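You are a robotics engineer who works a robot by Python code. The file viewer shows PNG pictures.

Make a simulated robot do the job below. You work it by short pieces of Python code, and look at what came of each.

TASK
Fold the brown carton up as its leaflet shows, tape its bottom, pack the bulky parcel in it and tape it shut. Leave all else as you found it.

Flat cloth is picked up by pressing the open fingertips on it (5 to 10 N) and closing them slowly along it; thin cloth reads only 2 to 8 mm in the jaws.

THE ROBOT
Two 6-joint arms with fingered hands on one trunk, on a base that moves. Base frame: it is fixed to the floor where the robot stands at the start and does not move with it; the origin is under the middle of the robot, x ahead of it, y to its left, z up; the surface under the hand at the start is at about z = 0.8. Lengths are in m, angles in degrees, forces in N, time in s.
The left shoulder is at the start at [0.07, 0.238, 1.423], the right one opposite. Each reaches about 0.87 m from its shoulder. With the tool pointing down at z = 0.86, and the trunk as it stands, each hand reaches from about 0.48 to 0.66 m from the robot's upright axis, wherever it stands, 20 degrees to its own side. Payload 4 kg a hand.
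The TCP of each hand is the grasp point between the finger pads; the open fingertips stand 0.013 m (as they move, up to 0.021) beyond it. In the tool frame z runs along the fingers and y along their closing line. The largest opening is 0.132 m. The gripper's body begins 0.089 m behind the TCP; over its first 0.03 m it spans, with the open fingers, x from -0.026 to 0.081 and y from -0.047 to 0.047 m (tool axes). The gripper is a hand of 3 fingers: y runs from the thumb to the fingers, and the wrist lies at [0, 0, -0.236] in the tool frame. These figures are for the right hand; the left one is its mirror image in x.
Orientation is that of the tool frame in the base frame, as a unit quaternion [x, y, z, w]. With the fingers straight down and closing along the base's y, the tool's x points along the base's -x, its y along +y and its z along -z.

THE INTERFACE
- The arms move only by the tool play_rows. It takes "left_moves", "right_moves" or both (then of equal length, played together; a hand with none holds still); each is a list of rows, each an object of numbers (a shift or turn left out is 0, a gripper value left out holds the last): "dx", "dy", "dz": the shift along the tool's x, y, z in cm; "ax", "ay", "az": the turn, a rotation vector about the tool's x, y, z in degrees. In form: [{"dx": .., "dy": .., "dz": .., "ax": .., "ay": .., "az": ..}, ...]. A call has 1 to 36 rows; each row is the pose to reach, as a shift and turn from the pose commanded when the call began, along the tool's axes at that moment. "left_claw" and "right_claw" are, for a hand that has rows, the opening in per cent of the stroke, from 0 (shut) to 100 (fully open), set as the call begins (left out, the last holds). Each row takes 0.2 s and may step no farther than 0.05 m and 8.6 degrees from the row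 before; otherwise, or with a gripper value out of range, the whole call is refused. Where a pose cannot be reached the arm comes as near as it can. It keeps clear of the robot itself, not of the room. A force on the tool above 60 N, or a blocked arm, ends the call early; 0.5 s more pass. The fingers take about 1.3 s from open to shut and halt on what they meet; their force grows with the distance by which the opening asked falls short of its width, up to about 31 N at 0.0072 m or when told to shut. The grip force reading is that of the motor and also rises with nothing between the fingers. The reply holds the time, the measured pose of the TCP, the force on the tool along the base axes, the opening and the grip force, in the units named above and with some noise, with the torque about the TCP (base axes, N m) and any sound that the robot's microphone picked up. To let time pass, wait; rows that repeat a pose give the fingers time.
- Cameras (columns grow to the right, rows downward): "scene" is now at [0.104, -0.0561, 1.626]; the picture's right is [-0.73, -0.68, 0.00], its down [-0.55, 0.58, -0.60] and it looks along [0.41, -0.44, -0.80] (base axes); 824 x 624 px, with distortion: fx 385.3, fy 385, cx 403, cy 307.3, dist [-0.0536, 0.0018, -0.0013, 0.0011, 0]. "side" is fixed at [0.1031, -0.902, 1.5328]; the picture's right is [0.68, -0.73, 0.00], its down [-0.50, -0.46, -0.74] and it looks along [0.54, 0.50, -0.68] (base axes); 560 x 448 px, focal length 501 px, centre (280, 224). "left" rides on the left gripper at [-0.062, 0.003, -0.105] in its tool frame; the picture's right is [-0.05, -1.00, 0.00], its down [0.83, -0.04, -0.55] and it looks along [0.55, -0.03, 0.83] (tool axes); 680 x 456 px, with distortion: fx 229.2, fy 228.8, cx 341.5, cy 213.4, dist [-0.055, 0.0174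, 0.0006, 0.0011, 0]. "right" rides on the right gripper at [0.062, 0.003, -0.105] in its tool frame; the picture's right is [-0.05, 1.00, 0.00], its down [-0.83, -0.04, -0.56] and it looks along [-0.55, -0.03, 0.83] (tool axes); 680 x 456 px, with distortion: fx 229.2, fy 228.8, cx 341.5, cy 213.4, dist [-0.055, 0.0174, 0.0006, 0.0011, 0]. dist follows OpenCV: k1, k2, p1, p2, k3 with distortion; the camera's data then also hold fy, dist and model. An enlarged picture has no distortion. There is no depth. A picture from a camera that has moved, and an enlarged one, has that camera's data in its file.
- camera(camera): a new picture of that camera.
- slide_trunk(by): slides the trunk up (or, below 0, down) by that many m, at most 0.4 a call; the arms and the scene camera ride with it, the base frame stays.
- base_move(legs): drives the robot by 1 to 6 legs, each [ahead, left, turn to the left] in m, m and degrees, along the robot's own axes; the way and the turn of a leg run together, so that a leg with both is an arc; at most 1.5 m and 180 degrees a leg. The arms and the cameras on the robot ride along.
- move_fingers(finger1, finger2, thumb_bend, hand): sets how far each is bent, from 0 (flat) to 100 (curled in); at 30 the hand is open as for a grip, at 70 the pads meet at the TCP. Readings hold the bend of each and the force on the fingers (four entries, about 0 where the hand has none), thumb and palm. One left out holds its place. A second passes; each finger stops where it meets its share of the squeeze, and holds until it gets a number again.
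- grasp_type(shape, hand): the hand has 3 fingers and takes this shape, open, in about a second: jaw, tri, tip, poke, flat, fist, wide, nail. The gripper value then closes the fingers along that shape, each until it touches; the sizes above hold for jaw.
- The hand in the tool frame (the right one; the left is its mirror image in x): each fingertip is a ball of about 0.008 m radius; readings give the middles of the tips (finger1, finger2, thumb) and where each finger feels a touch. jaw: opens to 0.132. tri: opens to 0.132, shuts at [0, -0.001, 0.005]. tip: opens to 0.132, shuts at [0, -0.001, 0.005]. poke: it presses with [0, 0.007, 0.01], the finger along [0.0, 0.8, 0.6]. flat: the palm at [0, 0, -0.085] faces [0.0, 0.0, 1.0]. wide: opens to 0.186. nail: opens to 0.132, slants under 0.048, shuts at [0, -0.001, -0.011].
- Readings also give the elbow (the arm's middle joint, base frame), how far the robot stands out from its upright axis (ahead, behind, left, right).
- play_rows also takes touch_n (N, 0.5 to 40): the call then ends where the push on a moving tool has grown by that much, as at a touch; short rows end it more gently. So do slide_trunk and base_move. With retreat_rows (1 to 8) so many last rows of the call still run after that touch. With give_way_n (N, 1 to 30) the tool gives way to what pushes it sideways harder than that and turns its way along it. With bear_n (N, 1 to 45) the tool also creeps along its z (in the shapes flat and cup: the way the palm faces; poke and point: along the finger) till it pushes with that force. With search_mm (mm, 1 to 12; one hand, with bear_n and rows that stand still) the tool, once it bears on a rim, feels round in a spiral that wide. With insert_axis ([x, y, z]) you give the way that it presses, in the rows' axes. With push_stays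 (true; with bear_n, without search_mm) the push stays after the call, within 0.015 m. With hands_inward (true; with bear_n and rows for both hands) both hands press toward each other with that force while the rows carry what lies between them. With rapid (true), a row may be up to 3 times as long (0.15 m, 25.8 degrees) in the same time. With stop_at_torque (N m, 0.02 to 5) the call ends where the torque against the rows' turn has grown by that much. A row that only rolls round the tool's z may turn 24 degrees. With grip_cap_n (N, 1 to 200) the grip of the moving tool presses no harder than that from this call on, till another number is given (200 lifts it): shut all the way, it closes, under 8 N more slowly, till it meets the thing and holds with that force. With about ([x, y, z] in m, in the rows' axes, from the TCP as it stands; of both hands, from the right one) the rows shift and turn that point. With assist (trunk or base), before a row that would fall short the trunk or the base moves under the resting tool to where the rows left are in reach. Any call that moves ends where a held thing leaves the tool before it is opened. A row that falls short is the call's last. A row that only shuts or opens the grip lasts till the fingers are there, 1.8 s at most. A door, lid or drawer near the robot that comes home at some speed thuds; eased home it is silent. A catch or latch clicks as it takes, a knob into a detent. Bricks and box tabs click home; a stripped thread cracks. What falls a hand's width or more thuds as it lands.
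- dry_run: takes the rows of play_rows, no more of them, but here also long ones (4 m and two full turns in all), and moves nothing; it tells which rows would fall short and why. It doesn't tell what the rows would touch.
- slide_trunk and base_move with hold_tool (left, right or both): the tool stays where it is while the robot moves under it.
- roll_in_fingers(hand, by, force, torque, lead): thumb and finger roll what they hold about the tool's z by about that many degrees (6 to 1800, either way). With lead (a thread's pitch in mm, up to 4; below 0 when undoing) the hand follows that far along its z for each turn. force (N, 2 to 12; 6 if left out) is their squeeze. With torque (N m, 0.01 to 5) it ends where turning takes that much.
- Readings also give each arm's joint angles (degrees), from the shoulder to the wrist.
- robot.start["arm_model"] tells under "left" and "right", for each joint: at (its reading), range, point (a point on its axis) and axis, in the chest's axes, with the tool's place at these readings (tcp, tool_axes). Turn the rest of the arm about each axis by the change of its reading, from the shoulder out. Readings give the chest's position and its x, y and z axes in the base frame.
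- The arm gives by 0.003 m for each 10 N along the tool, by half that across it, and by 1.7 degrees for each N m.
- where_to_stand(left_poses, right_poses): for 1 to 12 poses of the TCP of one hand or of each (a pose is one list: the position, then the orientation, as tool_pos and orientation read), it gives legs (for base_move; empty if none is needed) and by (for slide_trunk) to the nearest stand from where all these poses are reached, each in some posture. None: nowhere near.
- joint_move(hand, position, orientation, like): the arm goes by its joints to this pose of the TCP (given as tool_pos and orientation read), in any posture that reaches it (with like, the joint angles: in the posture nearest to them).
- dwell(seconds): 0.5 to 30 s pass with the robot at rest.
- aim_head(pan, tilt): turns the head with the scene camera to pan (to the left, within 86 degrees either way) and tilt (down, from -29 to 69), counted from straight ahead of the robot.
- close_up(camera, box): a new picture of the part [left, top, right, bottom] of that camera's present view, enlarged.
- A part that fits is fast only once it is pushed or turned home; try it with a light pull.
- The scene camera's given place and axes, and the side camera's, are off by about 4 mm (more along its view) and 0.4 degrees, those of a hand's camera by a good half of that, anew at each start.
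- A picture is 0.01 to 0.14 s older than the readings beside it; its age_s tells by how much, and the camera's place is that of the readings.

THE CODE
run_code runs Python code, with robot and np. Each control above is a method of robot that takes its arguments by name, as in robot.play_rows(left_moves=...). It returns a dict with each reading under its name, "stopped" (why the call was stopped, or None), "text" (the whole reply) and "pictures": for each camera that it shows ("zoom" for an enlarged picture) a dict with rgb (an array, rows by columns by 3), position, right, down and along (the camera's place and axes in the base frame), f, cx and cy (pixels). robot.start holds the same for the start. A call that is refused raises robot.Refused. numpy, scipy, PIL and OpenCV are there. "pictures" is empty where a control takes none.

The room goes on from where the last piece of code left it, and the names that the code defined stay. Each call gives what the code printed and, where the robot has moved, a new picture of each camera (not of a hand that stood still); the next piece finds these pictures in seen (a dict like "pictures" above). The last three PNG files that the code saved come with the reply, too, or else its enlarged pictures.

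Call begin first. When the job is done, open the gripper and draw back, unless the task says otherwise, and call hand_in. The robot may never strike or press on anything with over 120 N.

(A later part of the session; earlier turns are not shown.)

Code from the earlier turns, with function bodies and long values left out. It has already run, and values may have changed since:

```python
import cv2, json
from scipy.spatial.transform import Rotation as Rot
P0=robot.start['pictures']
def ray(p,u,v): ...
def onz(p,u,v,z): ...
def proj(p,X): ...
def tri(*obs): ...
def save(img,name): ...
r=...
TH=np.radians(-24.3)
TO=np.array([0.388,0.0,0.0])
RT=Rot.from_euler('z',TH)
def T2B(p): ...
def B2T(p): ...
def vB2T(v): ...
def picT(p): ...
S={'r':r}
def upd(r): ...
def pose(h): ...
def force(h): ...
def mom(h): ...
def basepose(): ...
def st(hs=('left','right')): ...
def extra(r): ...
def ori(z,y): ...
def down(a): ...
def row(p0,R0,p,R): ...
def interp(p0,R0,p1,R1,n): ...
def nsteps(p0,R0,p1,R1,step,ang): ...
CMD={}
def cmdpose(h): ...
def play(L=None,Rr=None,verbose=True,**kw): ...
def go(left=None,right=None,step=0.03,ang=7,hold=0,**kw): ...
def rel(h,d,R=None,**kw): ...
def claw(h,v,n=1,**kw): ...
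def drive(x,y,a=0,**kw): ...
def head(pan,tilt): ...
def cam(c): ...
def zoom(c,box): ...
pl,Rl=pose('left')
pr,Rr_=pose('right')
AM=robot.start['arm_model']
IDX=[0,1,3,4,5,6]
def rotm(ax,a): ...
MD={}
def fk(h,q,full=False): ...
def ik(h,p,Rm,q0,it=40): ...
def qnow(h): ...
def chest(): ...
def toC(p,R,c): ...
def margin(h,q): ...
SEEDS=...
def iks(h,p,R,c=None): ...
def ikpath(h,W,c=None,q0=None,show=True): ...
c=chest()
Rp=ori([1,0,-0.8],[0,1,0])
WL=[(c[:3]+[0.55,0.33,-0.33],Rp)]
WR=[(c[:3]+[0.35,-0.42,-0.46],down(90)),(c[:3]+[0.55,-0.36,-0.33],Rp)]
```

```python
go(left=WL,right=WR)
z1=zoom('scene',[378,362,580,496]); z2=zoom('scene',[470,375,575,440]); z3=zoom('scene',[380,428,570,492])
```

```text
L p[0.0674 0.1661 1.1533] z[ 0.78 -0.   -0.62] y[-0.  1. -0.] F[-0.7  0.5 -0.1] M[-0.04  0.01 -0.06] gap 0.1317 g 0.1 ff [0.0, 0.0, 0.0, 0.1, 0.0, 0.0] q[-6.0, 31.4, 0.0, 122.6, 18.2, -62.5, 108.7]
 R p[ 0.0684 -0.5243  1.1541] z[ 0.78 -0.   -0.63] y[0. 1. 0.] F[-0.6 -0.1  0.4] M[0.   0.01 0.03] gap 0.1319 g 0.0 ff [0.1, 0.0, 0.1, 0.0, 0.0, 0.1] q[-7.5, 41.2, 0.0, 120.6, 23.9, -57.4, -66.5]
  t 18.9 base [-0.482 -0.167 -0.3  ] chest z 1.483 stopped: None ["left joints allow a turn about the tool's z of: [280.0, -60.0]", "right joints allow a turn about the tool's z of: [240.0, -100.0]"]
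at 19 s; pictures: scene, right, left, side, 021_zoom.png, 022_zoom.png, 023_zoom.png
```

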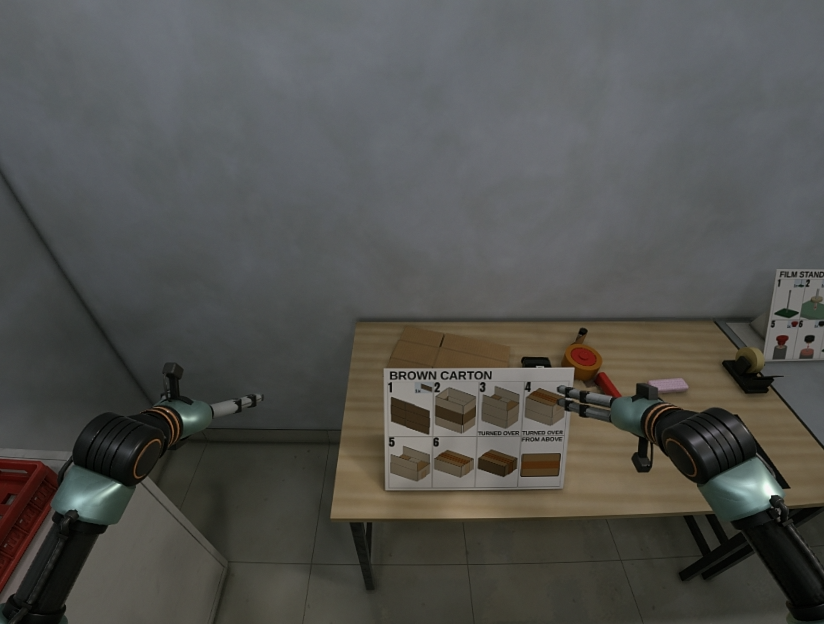

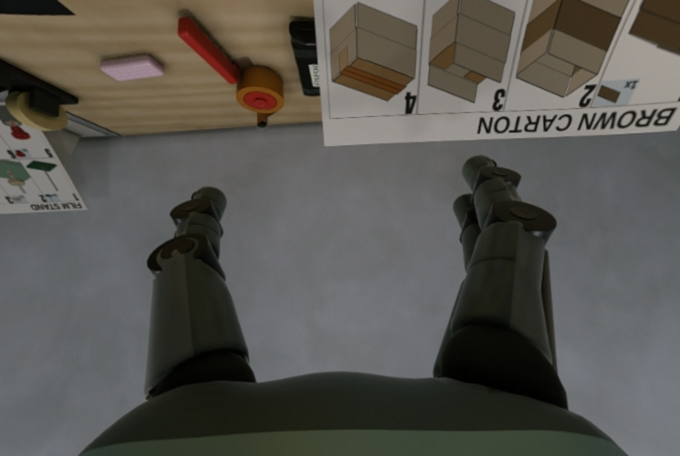

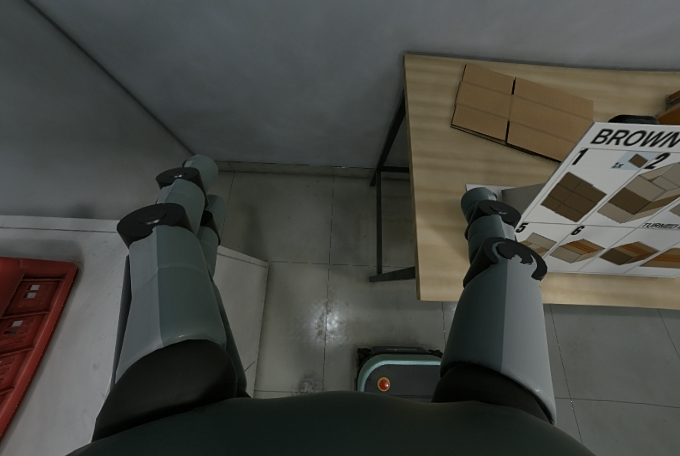

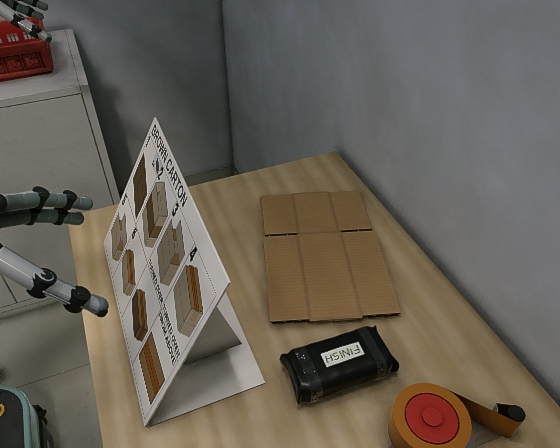

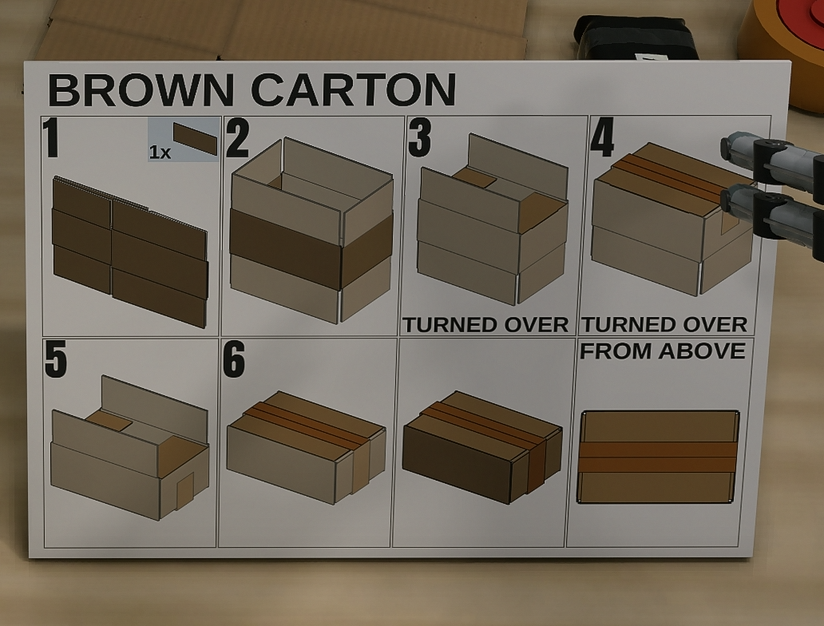

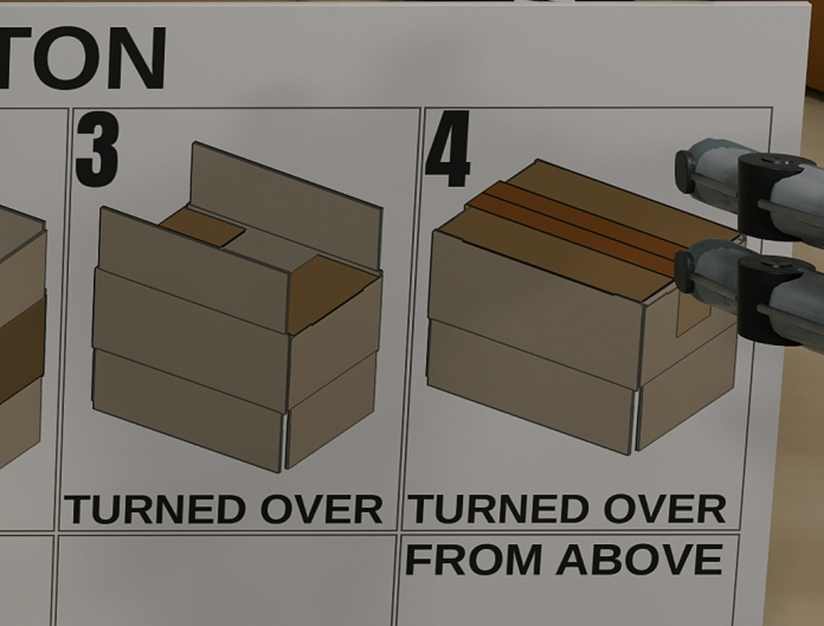

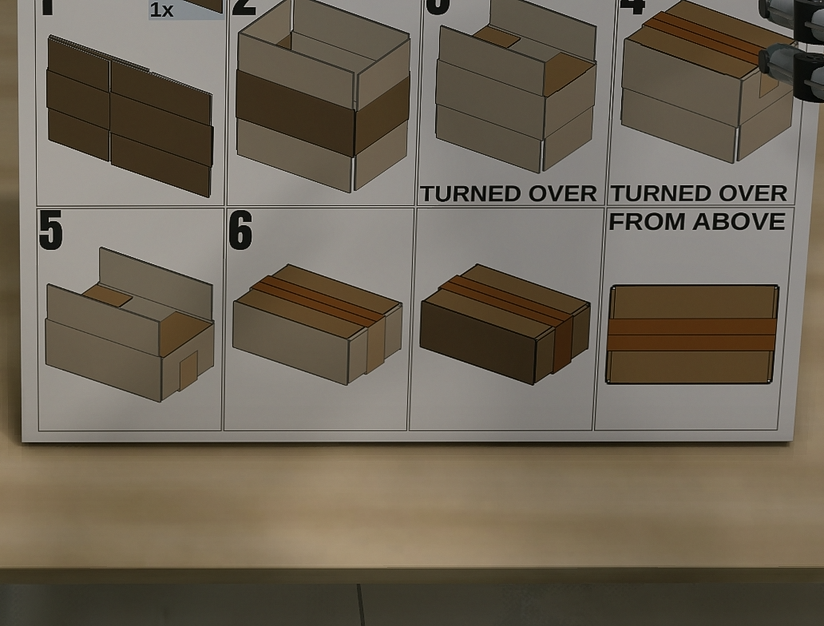

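```python
drive(-0.30,-0.72,0)
head(0,50)
A=cam('scene')
```

```text
L p[ 0.2501 -0.3806  1.1523] z[ 0.78  0.01 -0.62] y[-0.01  1.   -0.  ] F[-0.4 -0.4  0.6] M[-0.04 -0.02 -0.03] gap 0.1317 g 0.0 ff [0.0, 0.1, 0.0, 0.0, 0.0, 0.0] q[-6.1, 31.5, 0.0, 122.6, 18.3, -62.4, 108.8]
 R p[ 0.255  -1.0701  1.1561] z[ 0.78  0.01 -0.63] y[-0.01  1.    0.  ] F[-0.7  0.9 -0.3] M[-0.03  0.01 -0.03] gap 0.1319 g 0.0 ff [0.1, 0.0, 0.0, 0.0, 0.0, 0.1] q[-7.6, 41.2, 0.0, 120.6, 23.9, -57.3, -66.5]
  t 22.4 base [-0.297 -0.717  0.4  ] chest z 1.4828 stopped: None []
at 24 s; pictures: scene, right, left, side
```

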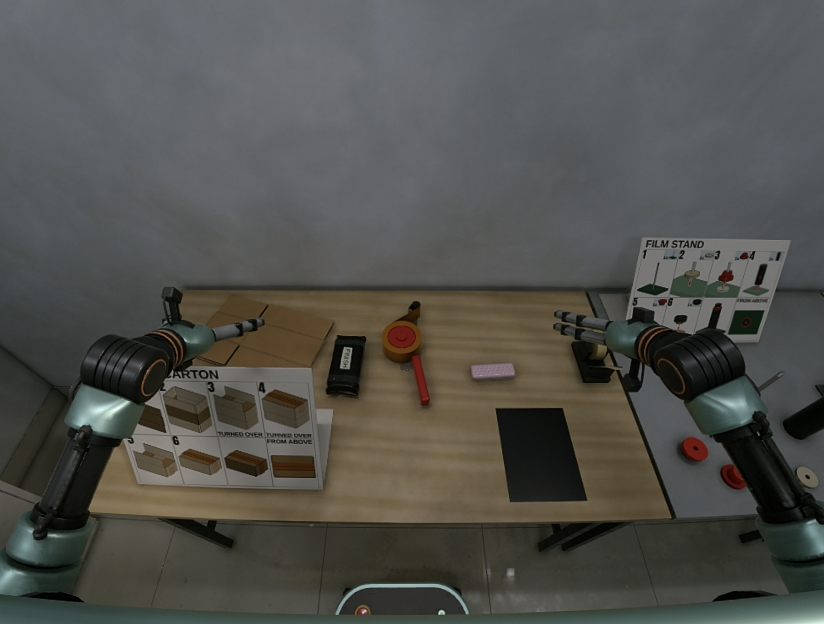

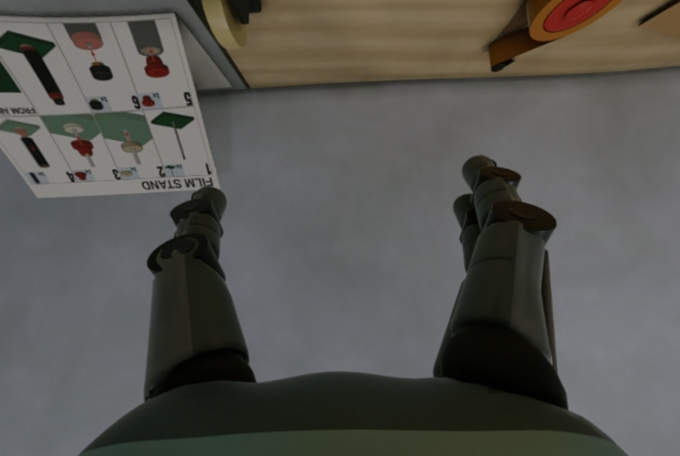

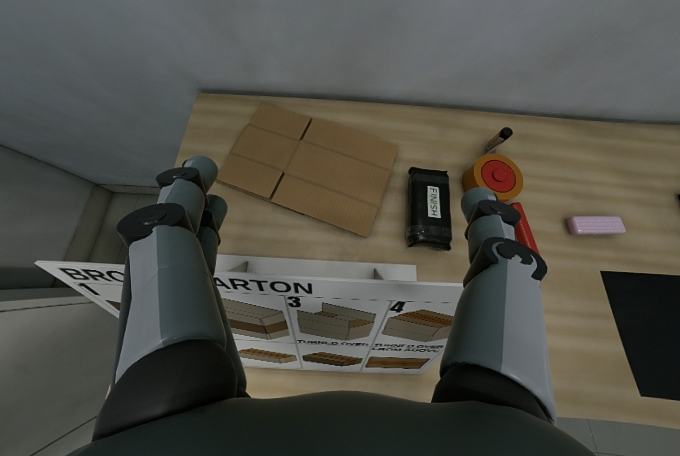

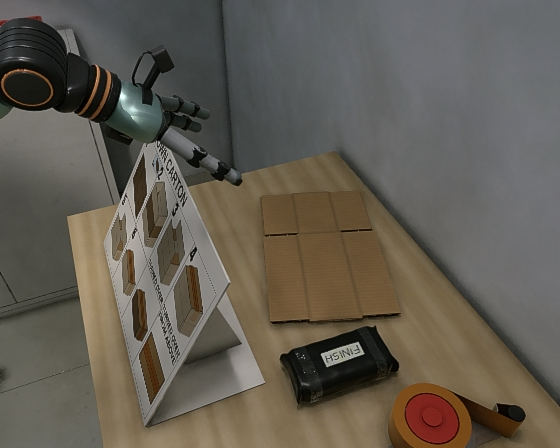

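```python
G1=zoom('scene',[335,292,485,412]); G2=zoom('side',[380,340,540,448]); G3=zoom('scene',[455,330,635,510])
```

```text
at 24 s; pictures: 029_zoom.png, 030_zoom.png, 031_zoom.png
```

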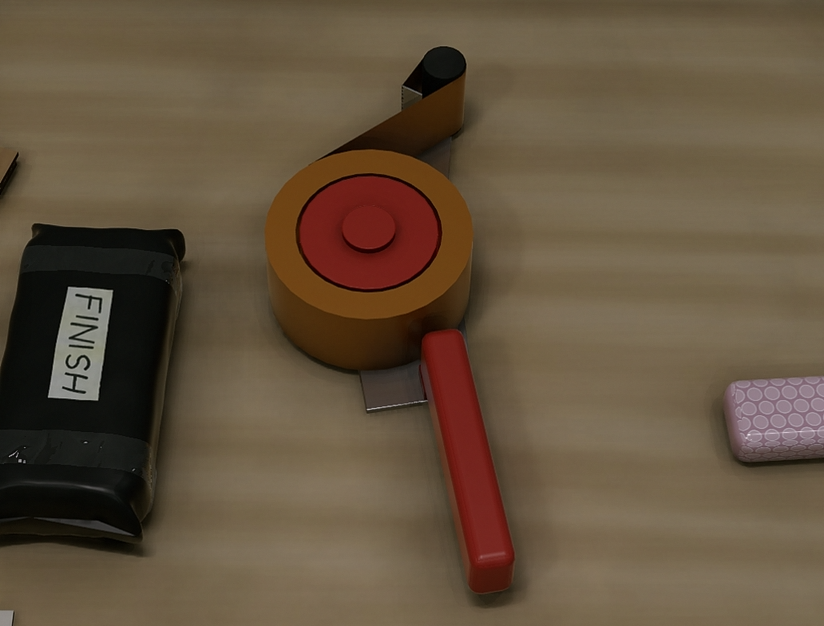

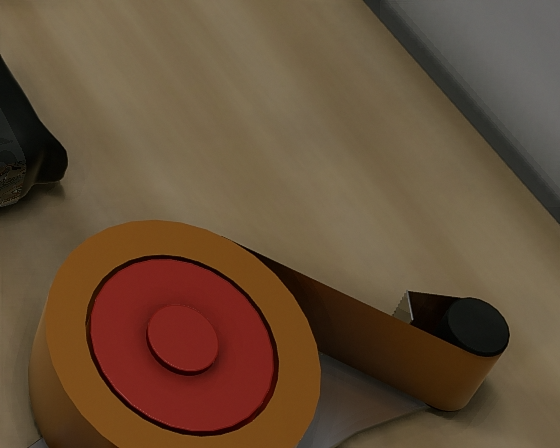

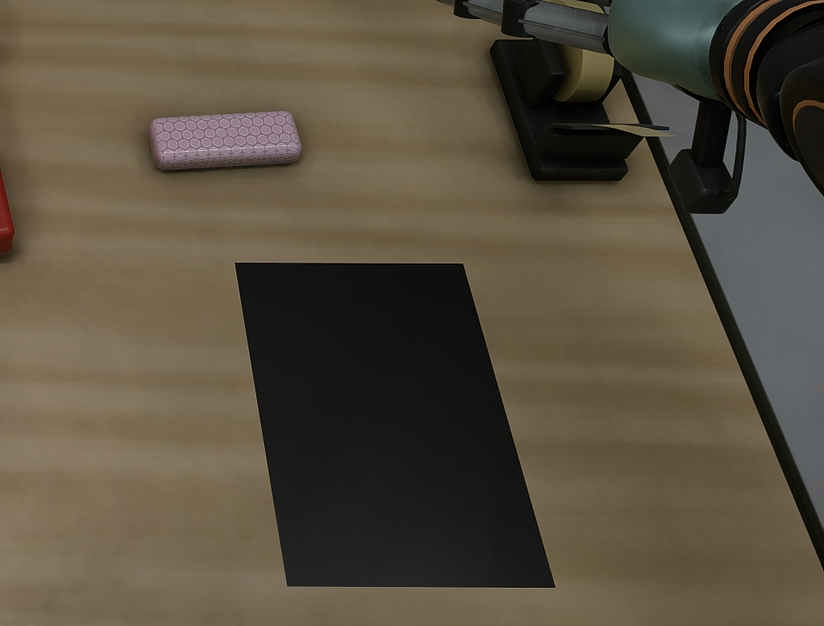

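```python
SD=picT(P0['side'])
print('hub',tri((G1,369,228),(G2,182,339)))
print('roller top',tri((G1,444,63),(G2,478,325)))
print('blade top',tri((G1,402,84),(G2,407,292)))
for n,(u,v) in dict(m1=(235,263),m2=(464,264),m3=(555,587),m4=(287,586),pinkL=(155,168),pinkR=(300,162),d1=(533,181),d2=(626,181)).items(): print(n,onz(G3,u,v,0.8))
for n,(u,v) in dict(tnr=(671,518),tfr=(586,289),tfl=(186,289),st1=(333,409),st2=(323,490),st3=(139,487)).items(): print(n,onz(A,u,v,0.8))
for n,(u,v) in dict(h1=(443,333),h2=(491,560)).items(): print(n,onz(G1,u,v,0.84))
for n,(u,v) in dict(p1=(35,226),p2=(182,232),p3=(142,540)).items(): print(n,onz(G1,u,v,0.825))
W=[([0.30,-0.86,1.08],ori([0.35,0.2,-1],[0,1,0]))]
ikpath('right',W)
W2=[([0.33,-0.80,1.02],ori([0.3,0.3,-1],[0,1,0]))]
ikpath('right',W+W2)
```

```text
hub (array([ 0.4466, -0.7087,  0.8395]), [0.0003, 0.0003])
roller top (array([ 0.5669, -0.7498,  0.8329]), [0.0002, 0.0002])
blade top (array([ 0.5499, -0.7263,  0.8336]), [0.0005, 0.0005])
m1 [ 0.2548 -0.9432  0.8   ]
m2 [ 0.2551 -1.113   0.8   ]
m3 [ 0.0368 -1.1129  0.8   ]
m4 [ 0.0364 -0.9435  0.8   ]
pinkL [ 0.334  -0.8925  0.8   ]
pinkR [ 0.34   -1.0069  0.8   ]
d1 [ 0.3244 -1.1848  0.8   ]
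d2 [ 0.3248 -1.257   0.8   ]
tnr [-0.0029 -1.2853  0.8   ]
tfr [ 0.6612 -1.2925  0.8   ]
tfl [ 0.6538 -0.0143  0.8   ]
st1 [ 0.2505 -0.5392  0.8   ]
st2 [ 0.0589 -0.5395  0.8   ]
st3 [ 0.0522 -0.1236  0.8   ]
h1 [ 0.3819 -0.7463  0.84  ]
h2 [ 0.2579 -0.7666  0.84  ]
p1 [ 0.4576 -0.5301  0.825 ]
p2 [ 0.4542 -0.6089  0.825 ]
p3 [ 0.2747 -0.6022  0.825 ]
    r [ 0.3  -0.86  1.08] q [ 22.  -8.  91.   3. -94. -89.] err 0.000 mg 15 jump 6 elbow [-0.08 -0.91  1.2 ]
    r [ 0.3  -0.86  1.08] q [ 22.  -8.  91.   3. -94. -89.] err 0.000 mg 15 jump 6 elbow [-0.08 -0.91  1.2 ]
    r [ 0.33 -0.8   1.02] q [ 28. -11.  70.   5. -81. -88.] err 0.000 mg 12 jump 5 elbow [-0.05 -0.89  1.22]
at 24 s; pictures: none, as the robot has not moved
```

```python
drive(-0.22,-0.60,0)
W=[([0.40,-0.85,1.10],ori([0.45,0.2,-1],[0,1,0])),([0.47,-0.75,1.0],ori([0.55,0.3,-1],[0,1,0]))]
ok,_=ikpath('right',W)
if ok:
    go(right=W)
    B1=cam('right')
    print(proj(B1,[[0.447,-0.709,0.85],[0.567,-0.75,0.85],[0.26,-0.767,0.84]]))
```

```text
L p[ 0.3321 -0.2677  1.1522] z[ 0.78  0.01 -0.62] y[-0.01  1.   -0.  ] F[-0.2  0.1 -0.5] M[-0.02  0.    0.  ] gap 0.1317 g 0.0 ff [0.1, 0.0, 0.0, 0.0, 0.0, 0.1] q[-6.0, 31.5, 0.0, 122.6, 18.3, -62.4, 108.8]
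 R p[ 0.3336 -0.9579  1.1545] z[ 0.78 -0.   -0.63] y[0. 1. 0.] F[-0.2  0.4 -0.2] M[ 0.04 -0.01 -0.02] gap 0.1319 g 0.0 ff [0.0, 0.0, 0.1, 0.0, 0.0, 0.0] q[-7.6, 41.2, 0.0, 120.6, 23.9, -57.4, -66.5]
  t 25.5 base [-0.219 -0.6   -0.3  ] chest z 1.4836 stopped: None []
    r [ 0.4  -0.85  1.1 ] q [ 24.   9.  90.  20. -90. -90.] err 0.000 mg 25 jump 6 elbow [ 0.01 -0.89  1.21]
    r [ 0.47 -0.75  1.  ] q [ 32.  -3.  58.  13. -62. -96.] err 0.000 mg 20 jump 6 elbow [ 0.04 -0.82  1.23]
 R p[ 0.4686 -0.751   1.0006] z[ 0.46  0.26 -0.85] y[-0.12  0.97  0.22] F[ 0.5 -0.8  0.4] M[-0.01  0.02  0.  ] gap 0.1319 g 0.1 ff [0.0, 0.1, 0.0, 0.1, 0.0, 0.0] q[30.9, -3.0, 0.0, 60.7, 13.2, -63.3, -96.1]
  t 28.2 base [-0.219 -0.6   -0.3  ] chest z 1.4837 stopped: None ["right joints allow a turn about the tool's z of: [260.0, -70.0]"]
[[ 3.4844e+02  2.0034e+01]
 [ 3.0543e+02  1.3866e+02]
 [-2.6581e+07 -1.6740e+08]]
at 28 s; pictures: scene, right, left, side
```

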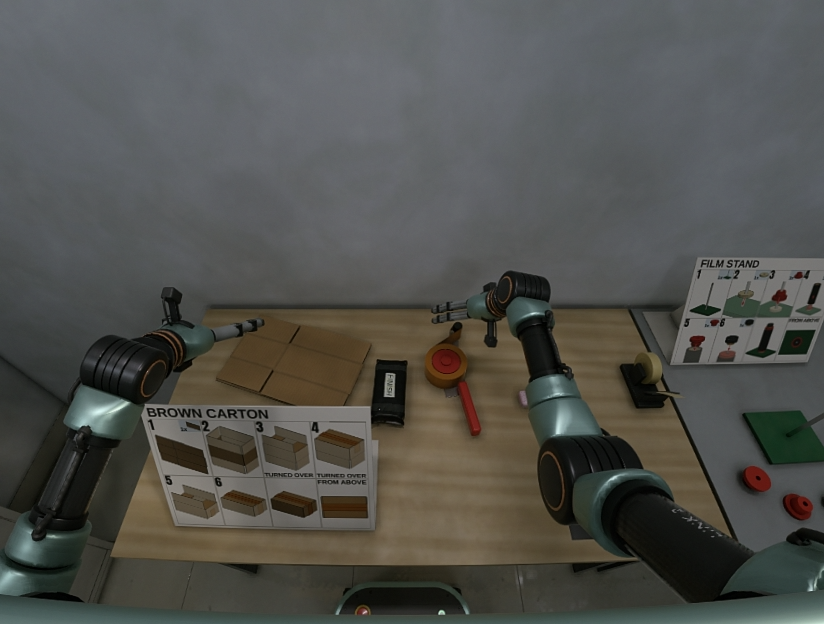

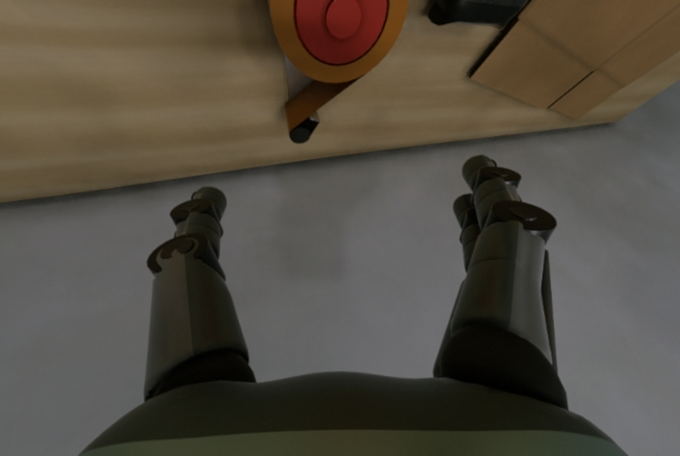

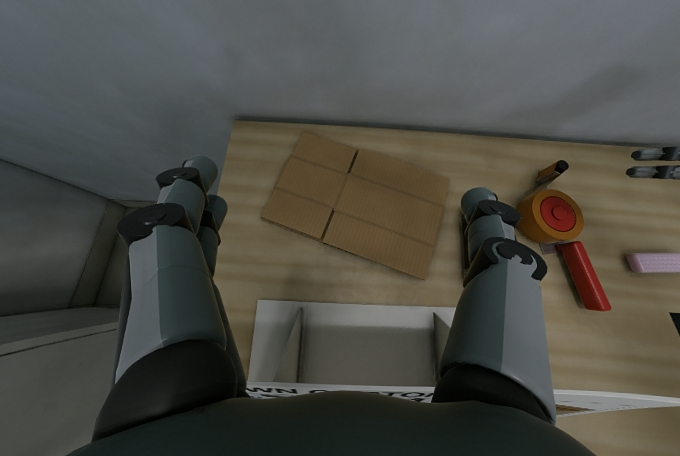

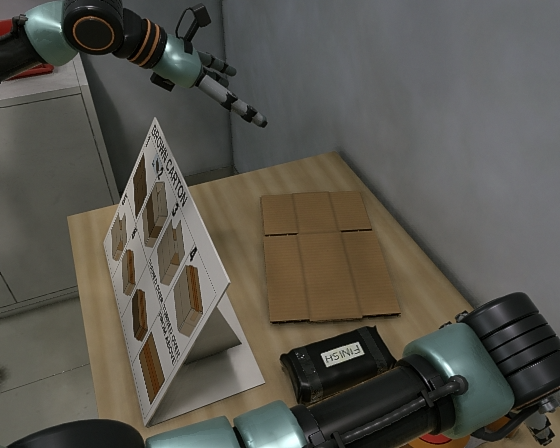

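```python
zt=[0.4,0.25,-1]
W=[([0.46,-0.75,1.0],ori(zt,[-1,0,0])),([0.50,-0.72,0.98],ori(zt,[0,-1,0]))]
ok,_=ikpath('right',W)
if not ok:
    W=[([0.46,-0.75,1.0],ori(zt,[1,0,0])),([0.50,-0.72,0.98],ori(zt,[0,-1,0]))]
    ok,_=ikpath('right',W)
if ok:
    go(right=W)
    B2=cam('right')
    c=proj(B2,[[0.555,-0.74,0.835]])[0]; print(c)
    B3=zoom('right',[c[0]-60,c[1]-40,c[0]+60,c[1]+40])
    c=proj(B2,[[0.43,-0.73,0.835]])[0]
    B4=zoom('right',[c[0]-200,max(0,c[1]-150),c[0]+200,max(0,c[1]-150)+270])
```

```text
r [ 0.46 -0.75  1.  ] q [  35.   -4.   55.   10.  -69. -172.] err 0.031 mg 0 jump 5 elbow [ 0.06 -0.82  1.24]
    r [ 0.5  -0.72  0.98] q [  54.   -6.   18.   11.  -50. -172.] err 0.534 mg 0 jump 4 elbow [ 0.12 -0.8   1.32]
    r [ 0.46 -0.75  1.  ] q [ 35.  -4.  55.  10. -69.   2.] err 0.000 mg 19 jump 5 elbow [ 0.06 -0.82  1.24]
    r [ 0.5  -0.72  0.98] q [ 56.  -6.  13.  11. -48.  85.] err 0.000 mg 11 jump 8 elbow [ 0.13 -0.8   1.33]
 R p[ 0.5022 -0.7209  0.9787] z[ 0.36  0.23 -0.9 ] y[ 0.08 -0.97 -0.21] F[-0.6  0.4  0.1] M[ 0.01  0.02 -0.01] gap 0.1319 g 0.1 ff [0.0, 0.1, 0.1, 0.1, 0.0, 0.0] q[51.7, -5.7, 0.0, 22.4, 10.4, -52.0, 86.4]
  t 35.2 base [-0.219 -0.6   -0.3  ] chest z 1.4829 stopped: None ["right joints allow a turn about the tool's z of: [90.0, -250.0]"]
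[392.4523 135.9069]
at 35 s; pictures: scene, right, side, 039_zoom.png, 040_zoom.png
```

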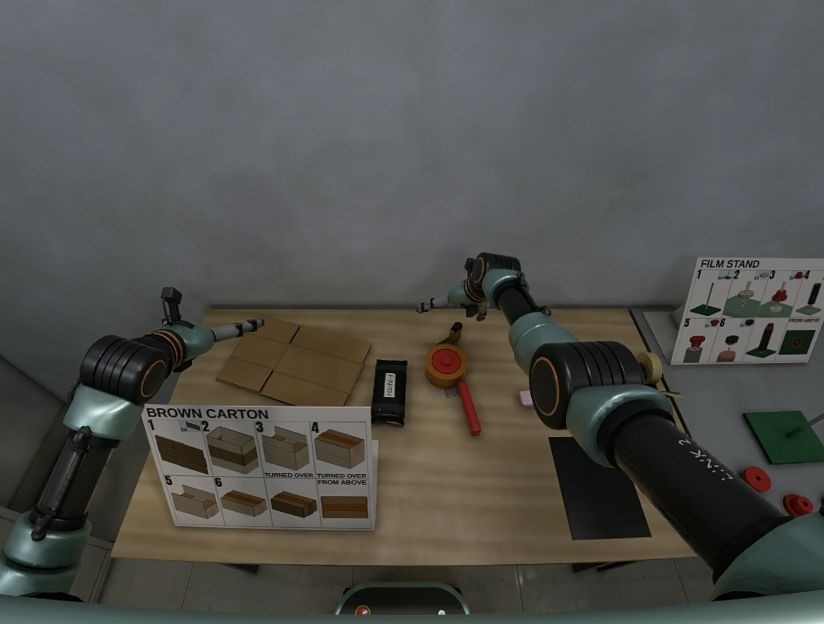

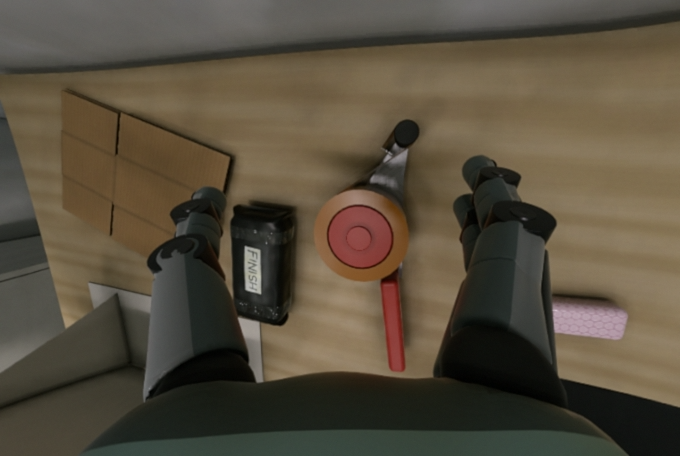

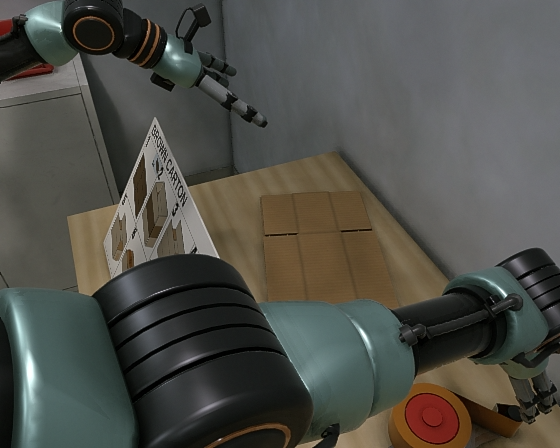

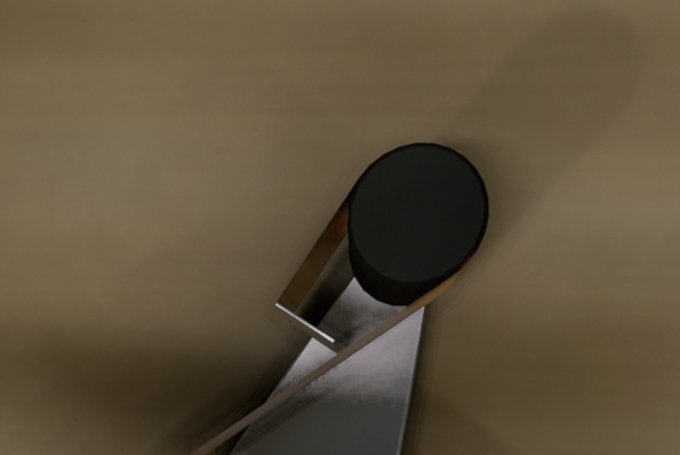

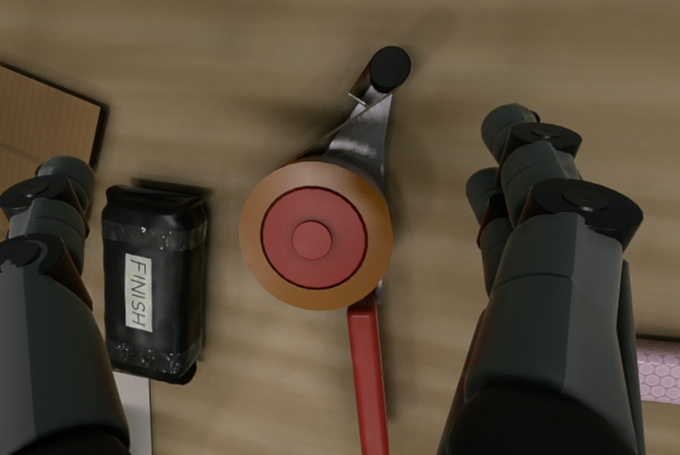

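```python
print('hub',tri((G1,369,228),(G2,182,339),(B4,312,240)))
print('roller top',tri((G1,444,63),(G2,478,325),(B3,418,214)))
print('blade tip top',tri((G1,402,84),(G2,407,292),(B3,276,304)))
print('blade root top',tri((G1,423,93),(B3,334,341)))
print('handle near end top',tri((G1,491,558),(B2,397,369)))
print('handle far end top',tri((G1,443,333),(B4,361,315)))
def topview(p,x0,x1,y0,y1,z,res=0.0005,grid=0.02):
    xs=np.arange(x1,x0,-res); ys=np.arange(y1,y0,-res)
    X,Y=np.meshgrid(xs,ys,indexing='ij')
    Pn=np.stack([X.ravel(),Y.ravel(),np.full(X.size,z)],1)-p['position']
    x=(Pn@p['right'])/(Pn@p['along']); y=(Pn@p['down'])/(Pn@p['along'])
    if p.get('dist') is not None:
        k1,k2,p1,p2,k3=p['dist']; r2=x*x+y*y; f=1+k1*r2+k2*r2*r2
        x,y=x*f+2*p1*x*y+p2*(r2+2*x*x),y*f+p1*(r2+2*y*y)+2*p2*x*y
    u=(x*p['f']+p['cx']).reshape(X.shape); v=(y*p.get('fy',p['f'])+p['cy']).reshape(X.shape)
    im=cv2.remap(p['rgb'],u.astype('f4'),v.astype('f4'),cv2.INTER_CUBIC)
    im=np.clip(im*1.5,0,255).astype('u1')
    if grid:
        ov=im.copy()
        for g in np.arange(np.ceil(x0/grid),x1/grid)*grid:
            i=int(round((x1-g)/res)); cv2.line(ov,(0,i),(len(ys),i),(0,255,255),1); cv2.putText(im,'%.2f'%g,(0,i-2),0,0.38,(255,255,255),1)
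        for g in np.arange(np.ceil(y0/grid),y1/grid)*grid:
            j=int(round((y1-g)/res)); cv2.line(ov,(j,0),(j,len(xs)),(0,255,255),1); cv2.putText(im,'%.2f'%g,(j+1,10),0,0.33,(255,255,255),1)
        im=cv2.addWeighted(im,0.8,ov,0.2,0)
    return im
zz=tri((G1,444,63),(G2,478,325),(B3,418,214))[0][2]
save(np.hstack([topview(B4,0.24,0.60,-0.82,-0.63,zz,0.0004),topview(G1,0.24,0.60,-0.82,-0.63,zz,0.0004)]),'a.png')
```

```text
hub (array([ 0.4416, -0.7106,  0.8475]), [0.002, 0.0013, 0.0012])
roller top (array([ 0.5588, -0.7522,  0.8434]), [0.0028, 0.0014, 0.0022])
blade tip top (array([ 0.5426, -0.7284,  0.843 ]), [0.0024, 0.0014, 0.0015])
blade root top (array([ 0.5352, -0.7393,  0.8439]), [0.0017, 0.0017])
handle near end top (array([ 0.2606, -0.7689,  0.837 ]), [0.002, 0.002])
handle far end top (array([ 0.3835, -0.7482,  0.8374]), [0.0018, 0.0018])
at 35 s; pictures: a.png
```

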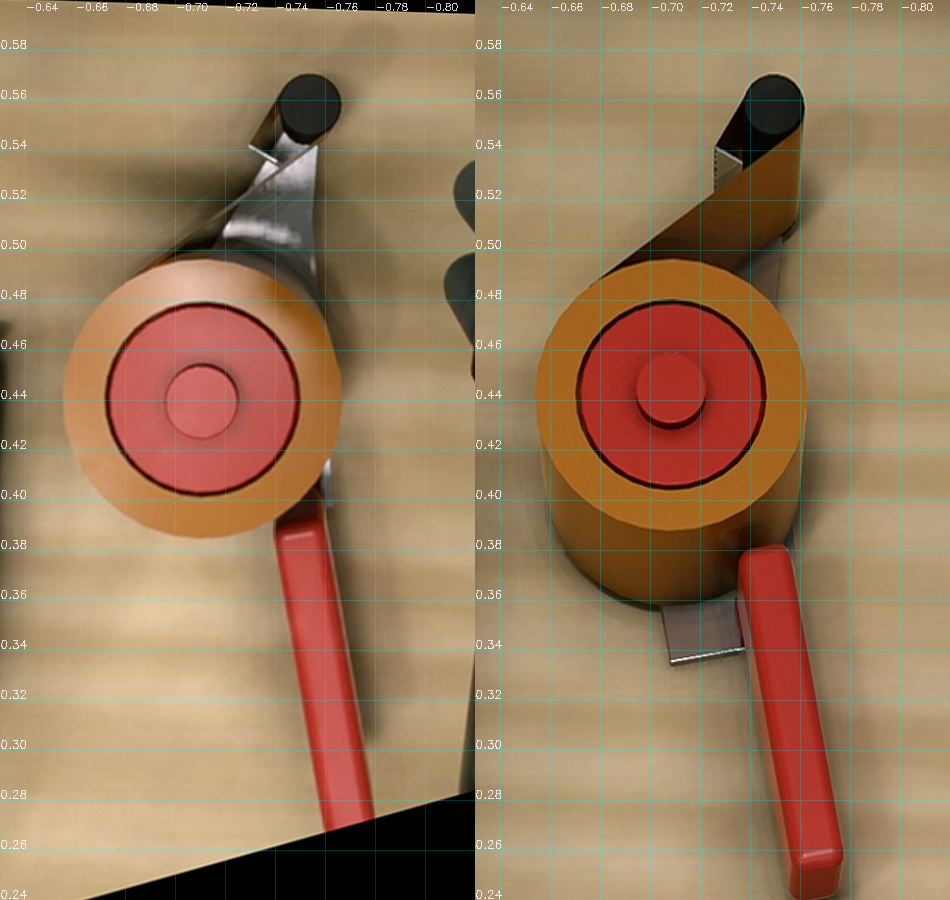

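```python
GUN0=dict(roller=np.array([0.558,-0.753]),hub=np.array([0.442,-0.710]),h0=np.array([0.385,-0.747]),h1=np.array([0.258,-0.768]))
C1=zoom('scene',[205,300,385,415])
C2=zoom('left',[255,190,440,300])
C3=zoom('right',[110,95,250,200])
```

```text
at 35 s; pictures: 042_zoom.png, 043_zoom.png, 044_zoom.png
```

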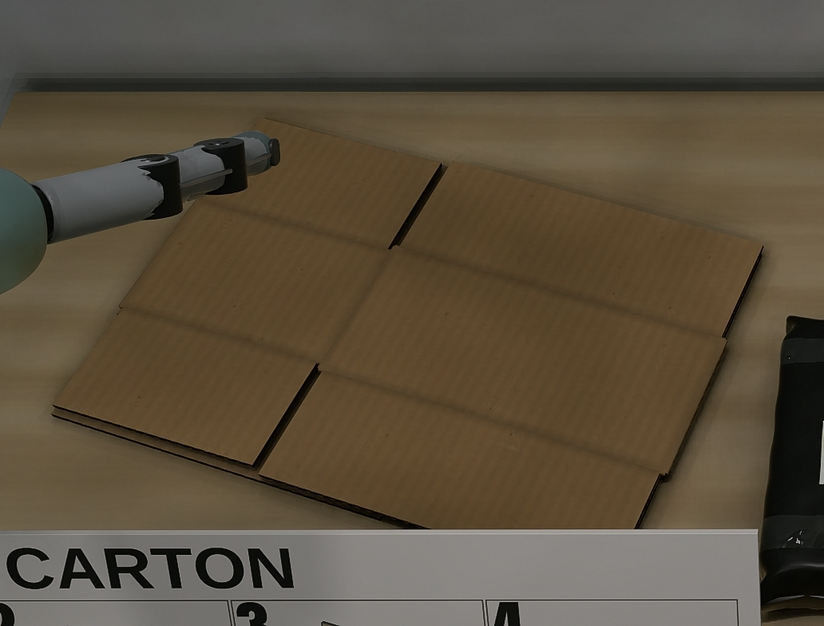

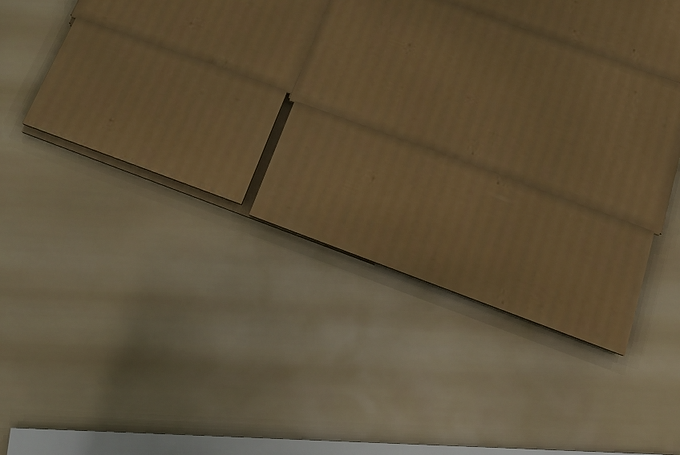

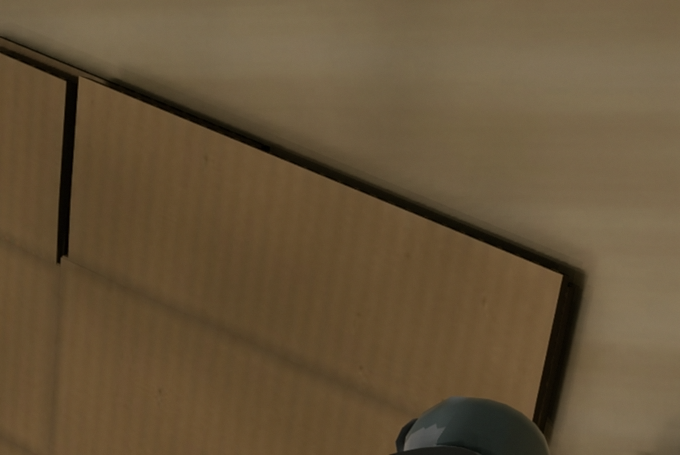

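```python
print('near-left top corner',tri((C1,53,405),(C2,24,124)))
print('near slot end',tri((C1,317,364),(C2,288,93)))
print('right wall edge near',tri((C1,668,474),(C2,661,234)))
print('far right',tri((C1,763,246),(C3,563,274),(SD,399,313)))
print('far slot',tri((C1,390,247),(C3,58,262)))
for n,(u,v) in dict(nl=(53,405),fl=(268,119),fr=(763,246),wl=(119,308),wrn=(668,474),wrf=(727,338),sn=(317,364),sf=(390,247)).items(): print(n,onz(C1,u,v,0.80))
W=[([0.40,-0.80,1.02],None),([0.25,-0.87,0.98],down(0)),([0.18,-0.86,0.86],down(0))]
ok,_=ikpath('right',W)
if ok:
    go(right=W)
    go(right=([0.18,-0.86,0.79],None),step=0.003,touch_n=2)
    print(S['r']['right_fingertips'])
```

```text
near-left top corner (array([ 0.4184, -0.1041,  0.7968]), [0.0044, 0.0044])
near slot end (array([ 0.4373, -0.2579,  0.8148]), [0.0048, 0.0048])
right wall edge near (array([ 0.3657, -0.4685,  0.8157]), [0.0038, 0.0038])
far right (array([ 0.5274, -0.509 ,  0.8001]), [0.0016, 0.0021, 0.0006])
far slot (array([ 0.5252, -0.2774,  0.8044]), [0.0025, 0.0025])
nl [ 0.414  -0.1022  0.8   ]
fl [ 0.6279 -0.1768  0.8   ]
fr [ 0.5262 -0.5103  0.8   ]
wl [ 0.4805 -0.1212  0.8   ]
wrn [ 0.3699 -0.4646  0.8   ]
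wrf [ 0.4594 -0.4922  0.8   ]
sn [ 0.4415 -0.2501  0.8   ]
sf [ 0.5254 -0.2773  0.8   ]
    r [ 0.4  -0.8   1.02] q [ 22.   2.  80.  16. -80.  87.] err 0.000 mg 18 jump 17 elbow [-0.   -0.85  1.2 ]
    r [ 0.25 -0.87  0.98] q [  10.    6.   93.    6. -103.    0.] err 0.000 mg 12 jump 5 elbow [-0.06 -0.87  1.17]
    r [ 0.18 -0.86  0.86] q [ -2.   3.  85.   4. -83.  -1.] err 0.000 mg 15 jump 3 elbow [-0.13 -0.85  1.16]
 R p[ 0.181  -0.8578  0.8625] z[ 0.    0.01 -1.  ] y[ 1. -0.  0.] F[ 0.9  0.1 -0.2] M[-0.01  0.   -0.04] gap 0.1319 g 0.1 ff [0.0, 0.0, 0.0, 0.0, 0.1, 0.1] q[-2.1, 3.5, 0.0, 86.0, 3.9, -83.7, -0.2]
  t 41.1 base [-0.219 -0.6   -0.3  ] chest z 1.4827 stopped: None ["right joints allow a turn about the tool's z of: [170.0, -170.0]"]
 R p[ 0.1794 -0.8597  0.8133] z[ 0.    0.01 -1.  ] y[ 1. -0.  0.] F[ 0.1 -0.9  0.7] M[ 0.02 -0.02 -0.02] gap 0.132 g 0.1 ff [0.1, 0.3, 0.1, 0.0, 0.3, 0.0] q[0.4, 3.2, 0.0, 74.0, 3.7, -74.2, -0.9]
  t 45.3 base [-0.219 -0.6   -0.3  ] chest z 1.4827 stopped: stopped in row 19 (right hand): the force on the tool changed by as much as was asked; the commanded pose now lies on the row's line, as far along as the tool got ['right_touch: [-, [-0.0124, 0.0739, 0.0129], -]', "right joints allow a turn about the tool's z of: [170.0, -170.0]", "stopped in row 19 (right hand): the force on the tool changed by as much as was asked; the commanded pose now lies on the row's line, as far along as the tool got"]
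[[0.0122, 0.0742, 0.0048], [-0.0118, 0.0742, 0.0049], [-0.0003, -0.0748, 0.0047]]
at 45 s; pictures: scene, right, side
```

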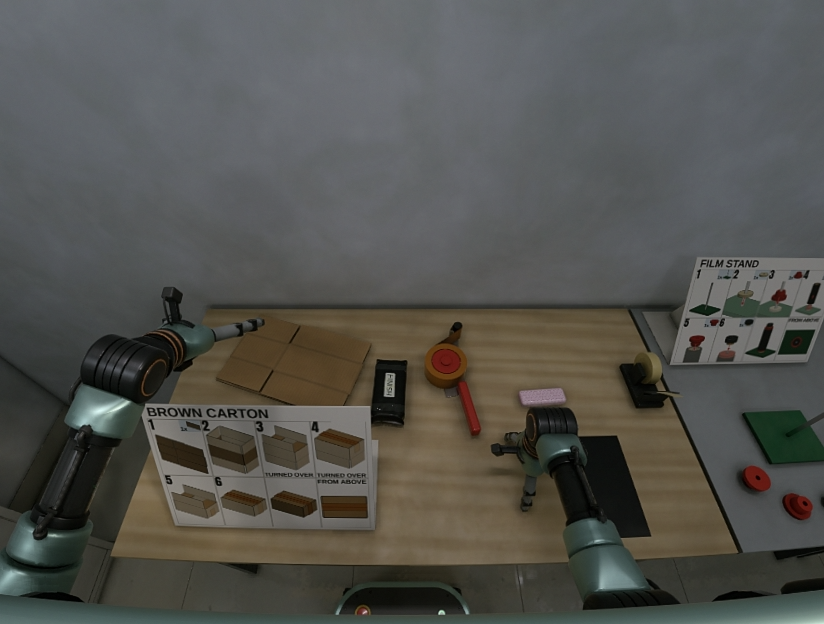

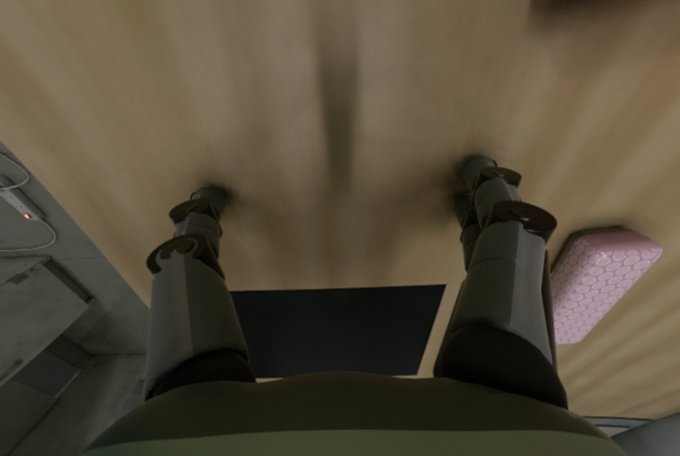

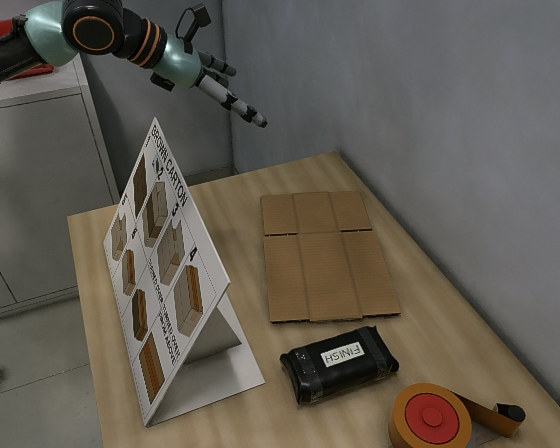

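```python
go(right=([0.18,-0.86,0.92],None),verbose=False)
W=[([0.22,-0.86,1.0],down(0)),([0.28,-0.72,1.20],ori([0.1,1,0.0],[1,0,0.9]))]
ok,_=ikpath('right',W)
if ok:
    go(right=W)
    ims=[]
    def handshot(lbl,h='right',s=70):
        p=picT(seen['scene']) if False else cam('scene')
        pp,R=pose(h); c=proj(p,[pp+R.apply([0,0,-0.05])])[0]
        z=zoom('scene',[c[0]-s*1.32,c[1]-s,c[0]+s*1.32,c[1]+s]); im=cv2.resize(z['rgb'],(412,312),interpolation=cv2.INTER_AREA).copy()
        cv2.putText(im,lbl,(5,20),0,0.6,(255,255,0),2); print(lbl,S['r'][h+'_fingertips'],S['r'][h+'_bend'],S['r'][h+'_finger_gap']); return im
    ims.append(handshot('jaw100'))
    for v in (50,0):
        upd(robot.play_rows(right_moves=[{}]*3,right_claw=v)); ims.append(handshot('jaw%d'%v))
    for sh in ('wide','flat','poke','fist','nail'):
        upd(robot.grasp_type(shape=sh,hand='right')); ims.append(handshot(sh))
    upd(robot.play_rows(right_moves=[{}]*3,right_claw=5)); ims.append(handshot('nail5'))
    upd(robot.grasp_type(shape='jaw',hand='right'))
    save(np.vstack([np.hstack(ims[i:i+3]) for i in (0,3,6)]),'a.png')
```

```text
r [ 0.22 -0.86  1.  ] q [   6.    5.  102.    5. -108.    1.] err 0.000 mg 7 jump 3 elbow [-0.09 -0.86  1.17]
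    r [ 0.28 -0.72  1.2 ] q [ 12.  18.  85. 107. -86. -35.] err 0.000 mg 8 jump 7 elbow [-0.06 -0.94  1.19]
 R p[ 0.2794 -0.7178  1.1977] z[ 0.1  1.  -0. ] y[ 0.74 -0.07  0.67] F[-0.7  0.  -0.4] M[0.01 0.   0.01] gap 0.132 g 0.0 ff [0.0, 0.0, 0.2, 0.0, 0.0, 0.0] q[11.2, 18.3, 0.0, 85.5, 107.2, -86.0, -35.3]
  t 51.3 base [-0.219 -0.6   -0.3  ] chest z 1.4827 stopped: None ["right joints allow a turn about the tool's z of: [200.0, -130.0]"]
jaw100 [[0.0122, 0.0742, 0.0048], [-0.0118, 0.0742, 0.0049], [-0.0003, -0.0748, 0.0047]] [30.0, 30.0, 30.0] 0.132
jaw50 [[0.0114, 0.0408, 0.0048], [-0.0122, 0.041, 0.005], [0.0002, -0.0417, 0.0044]] [50.0, 50.0, 50.0] 0.0659
jaw0 [[0.012, 0.0004, 0.0032], [-0.0115, -0.0004, 0.0028], [-0.0002, 0.0021, 0.0001]] [73.0, 73.0, 73.0] 0.0001
wide [[0.0122, 0.0987, -0.0092], [-0.012, 0.0963, -0.0085], [-0.0006, -0.0954, -0.0093]] [7.0, 8.0, 34.0] 0.1451
flat [[0.0122, 0.0244, 0.015], [-0.012, 0.0241, 0.0161], [-0.0004, 0.0201, 0.0022]] [56.0, 56.0, 16.0] 0.0
poke [[0.0116, 0.0161, -0.0173], [-0.0119, 0.0155, -0.0183], [-0.0002, 0.0255, -0.0133]] [73.0, 73.0, 100.0] 0.0
fist [[0.0121, -0.0336, -0.0746], [-0.012, -0.035, -0.0749], [-0.0002, 0.0081, -0.0044]] [100.0, 100.0, 90.0] 0.0
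nail [[0.0117, -0.0459, -0.0324], [-0.0118, -0.0448, -0.0307], [0.0003, -0.0286, 0.0125]] [98.0, 98.0, 31.0] 0.0582
nail5 [[0.0119, -0.0216, -0.0313], [-0.0112, -0.0215, -0.0312], [0.0004, 0.0154, -0.0194]] [93.0, 93.0, 86.0] 0.0001
at 71 s; pictures: scene, right, side, a.png
```

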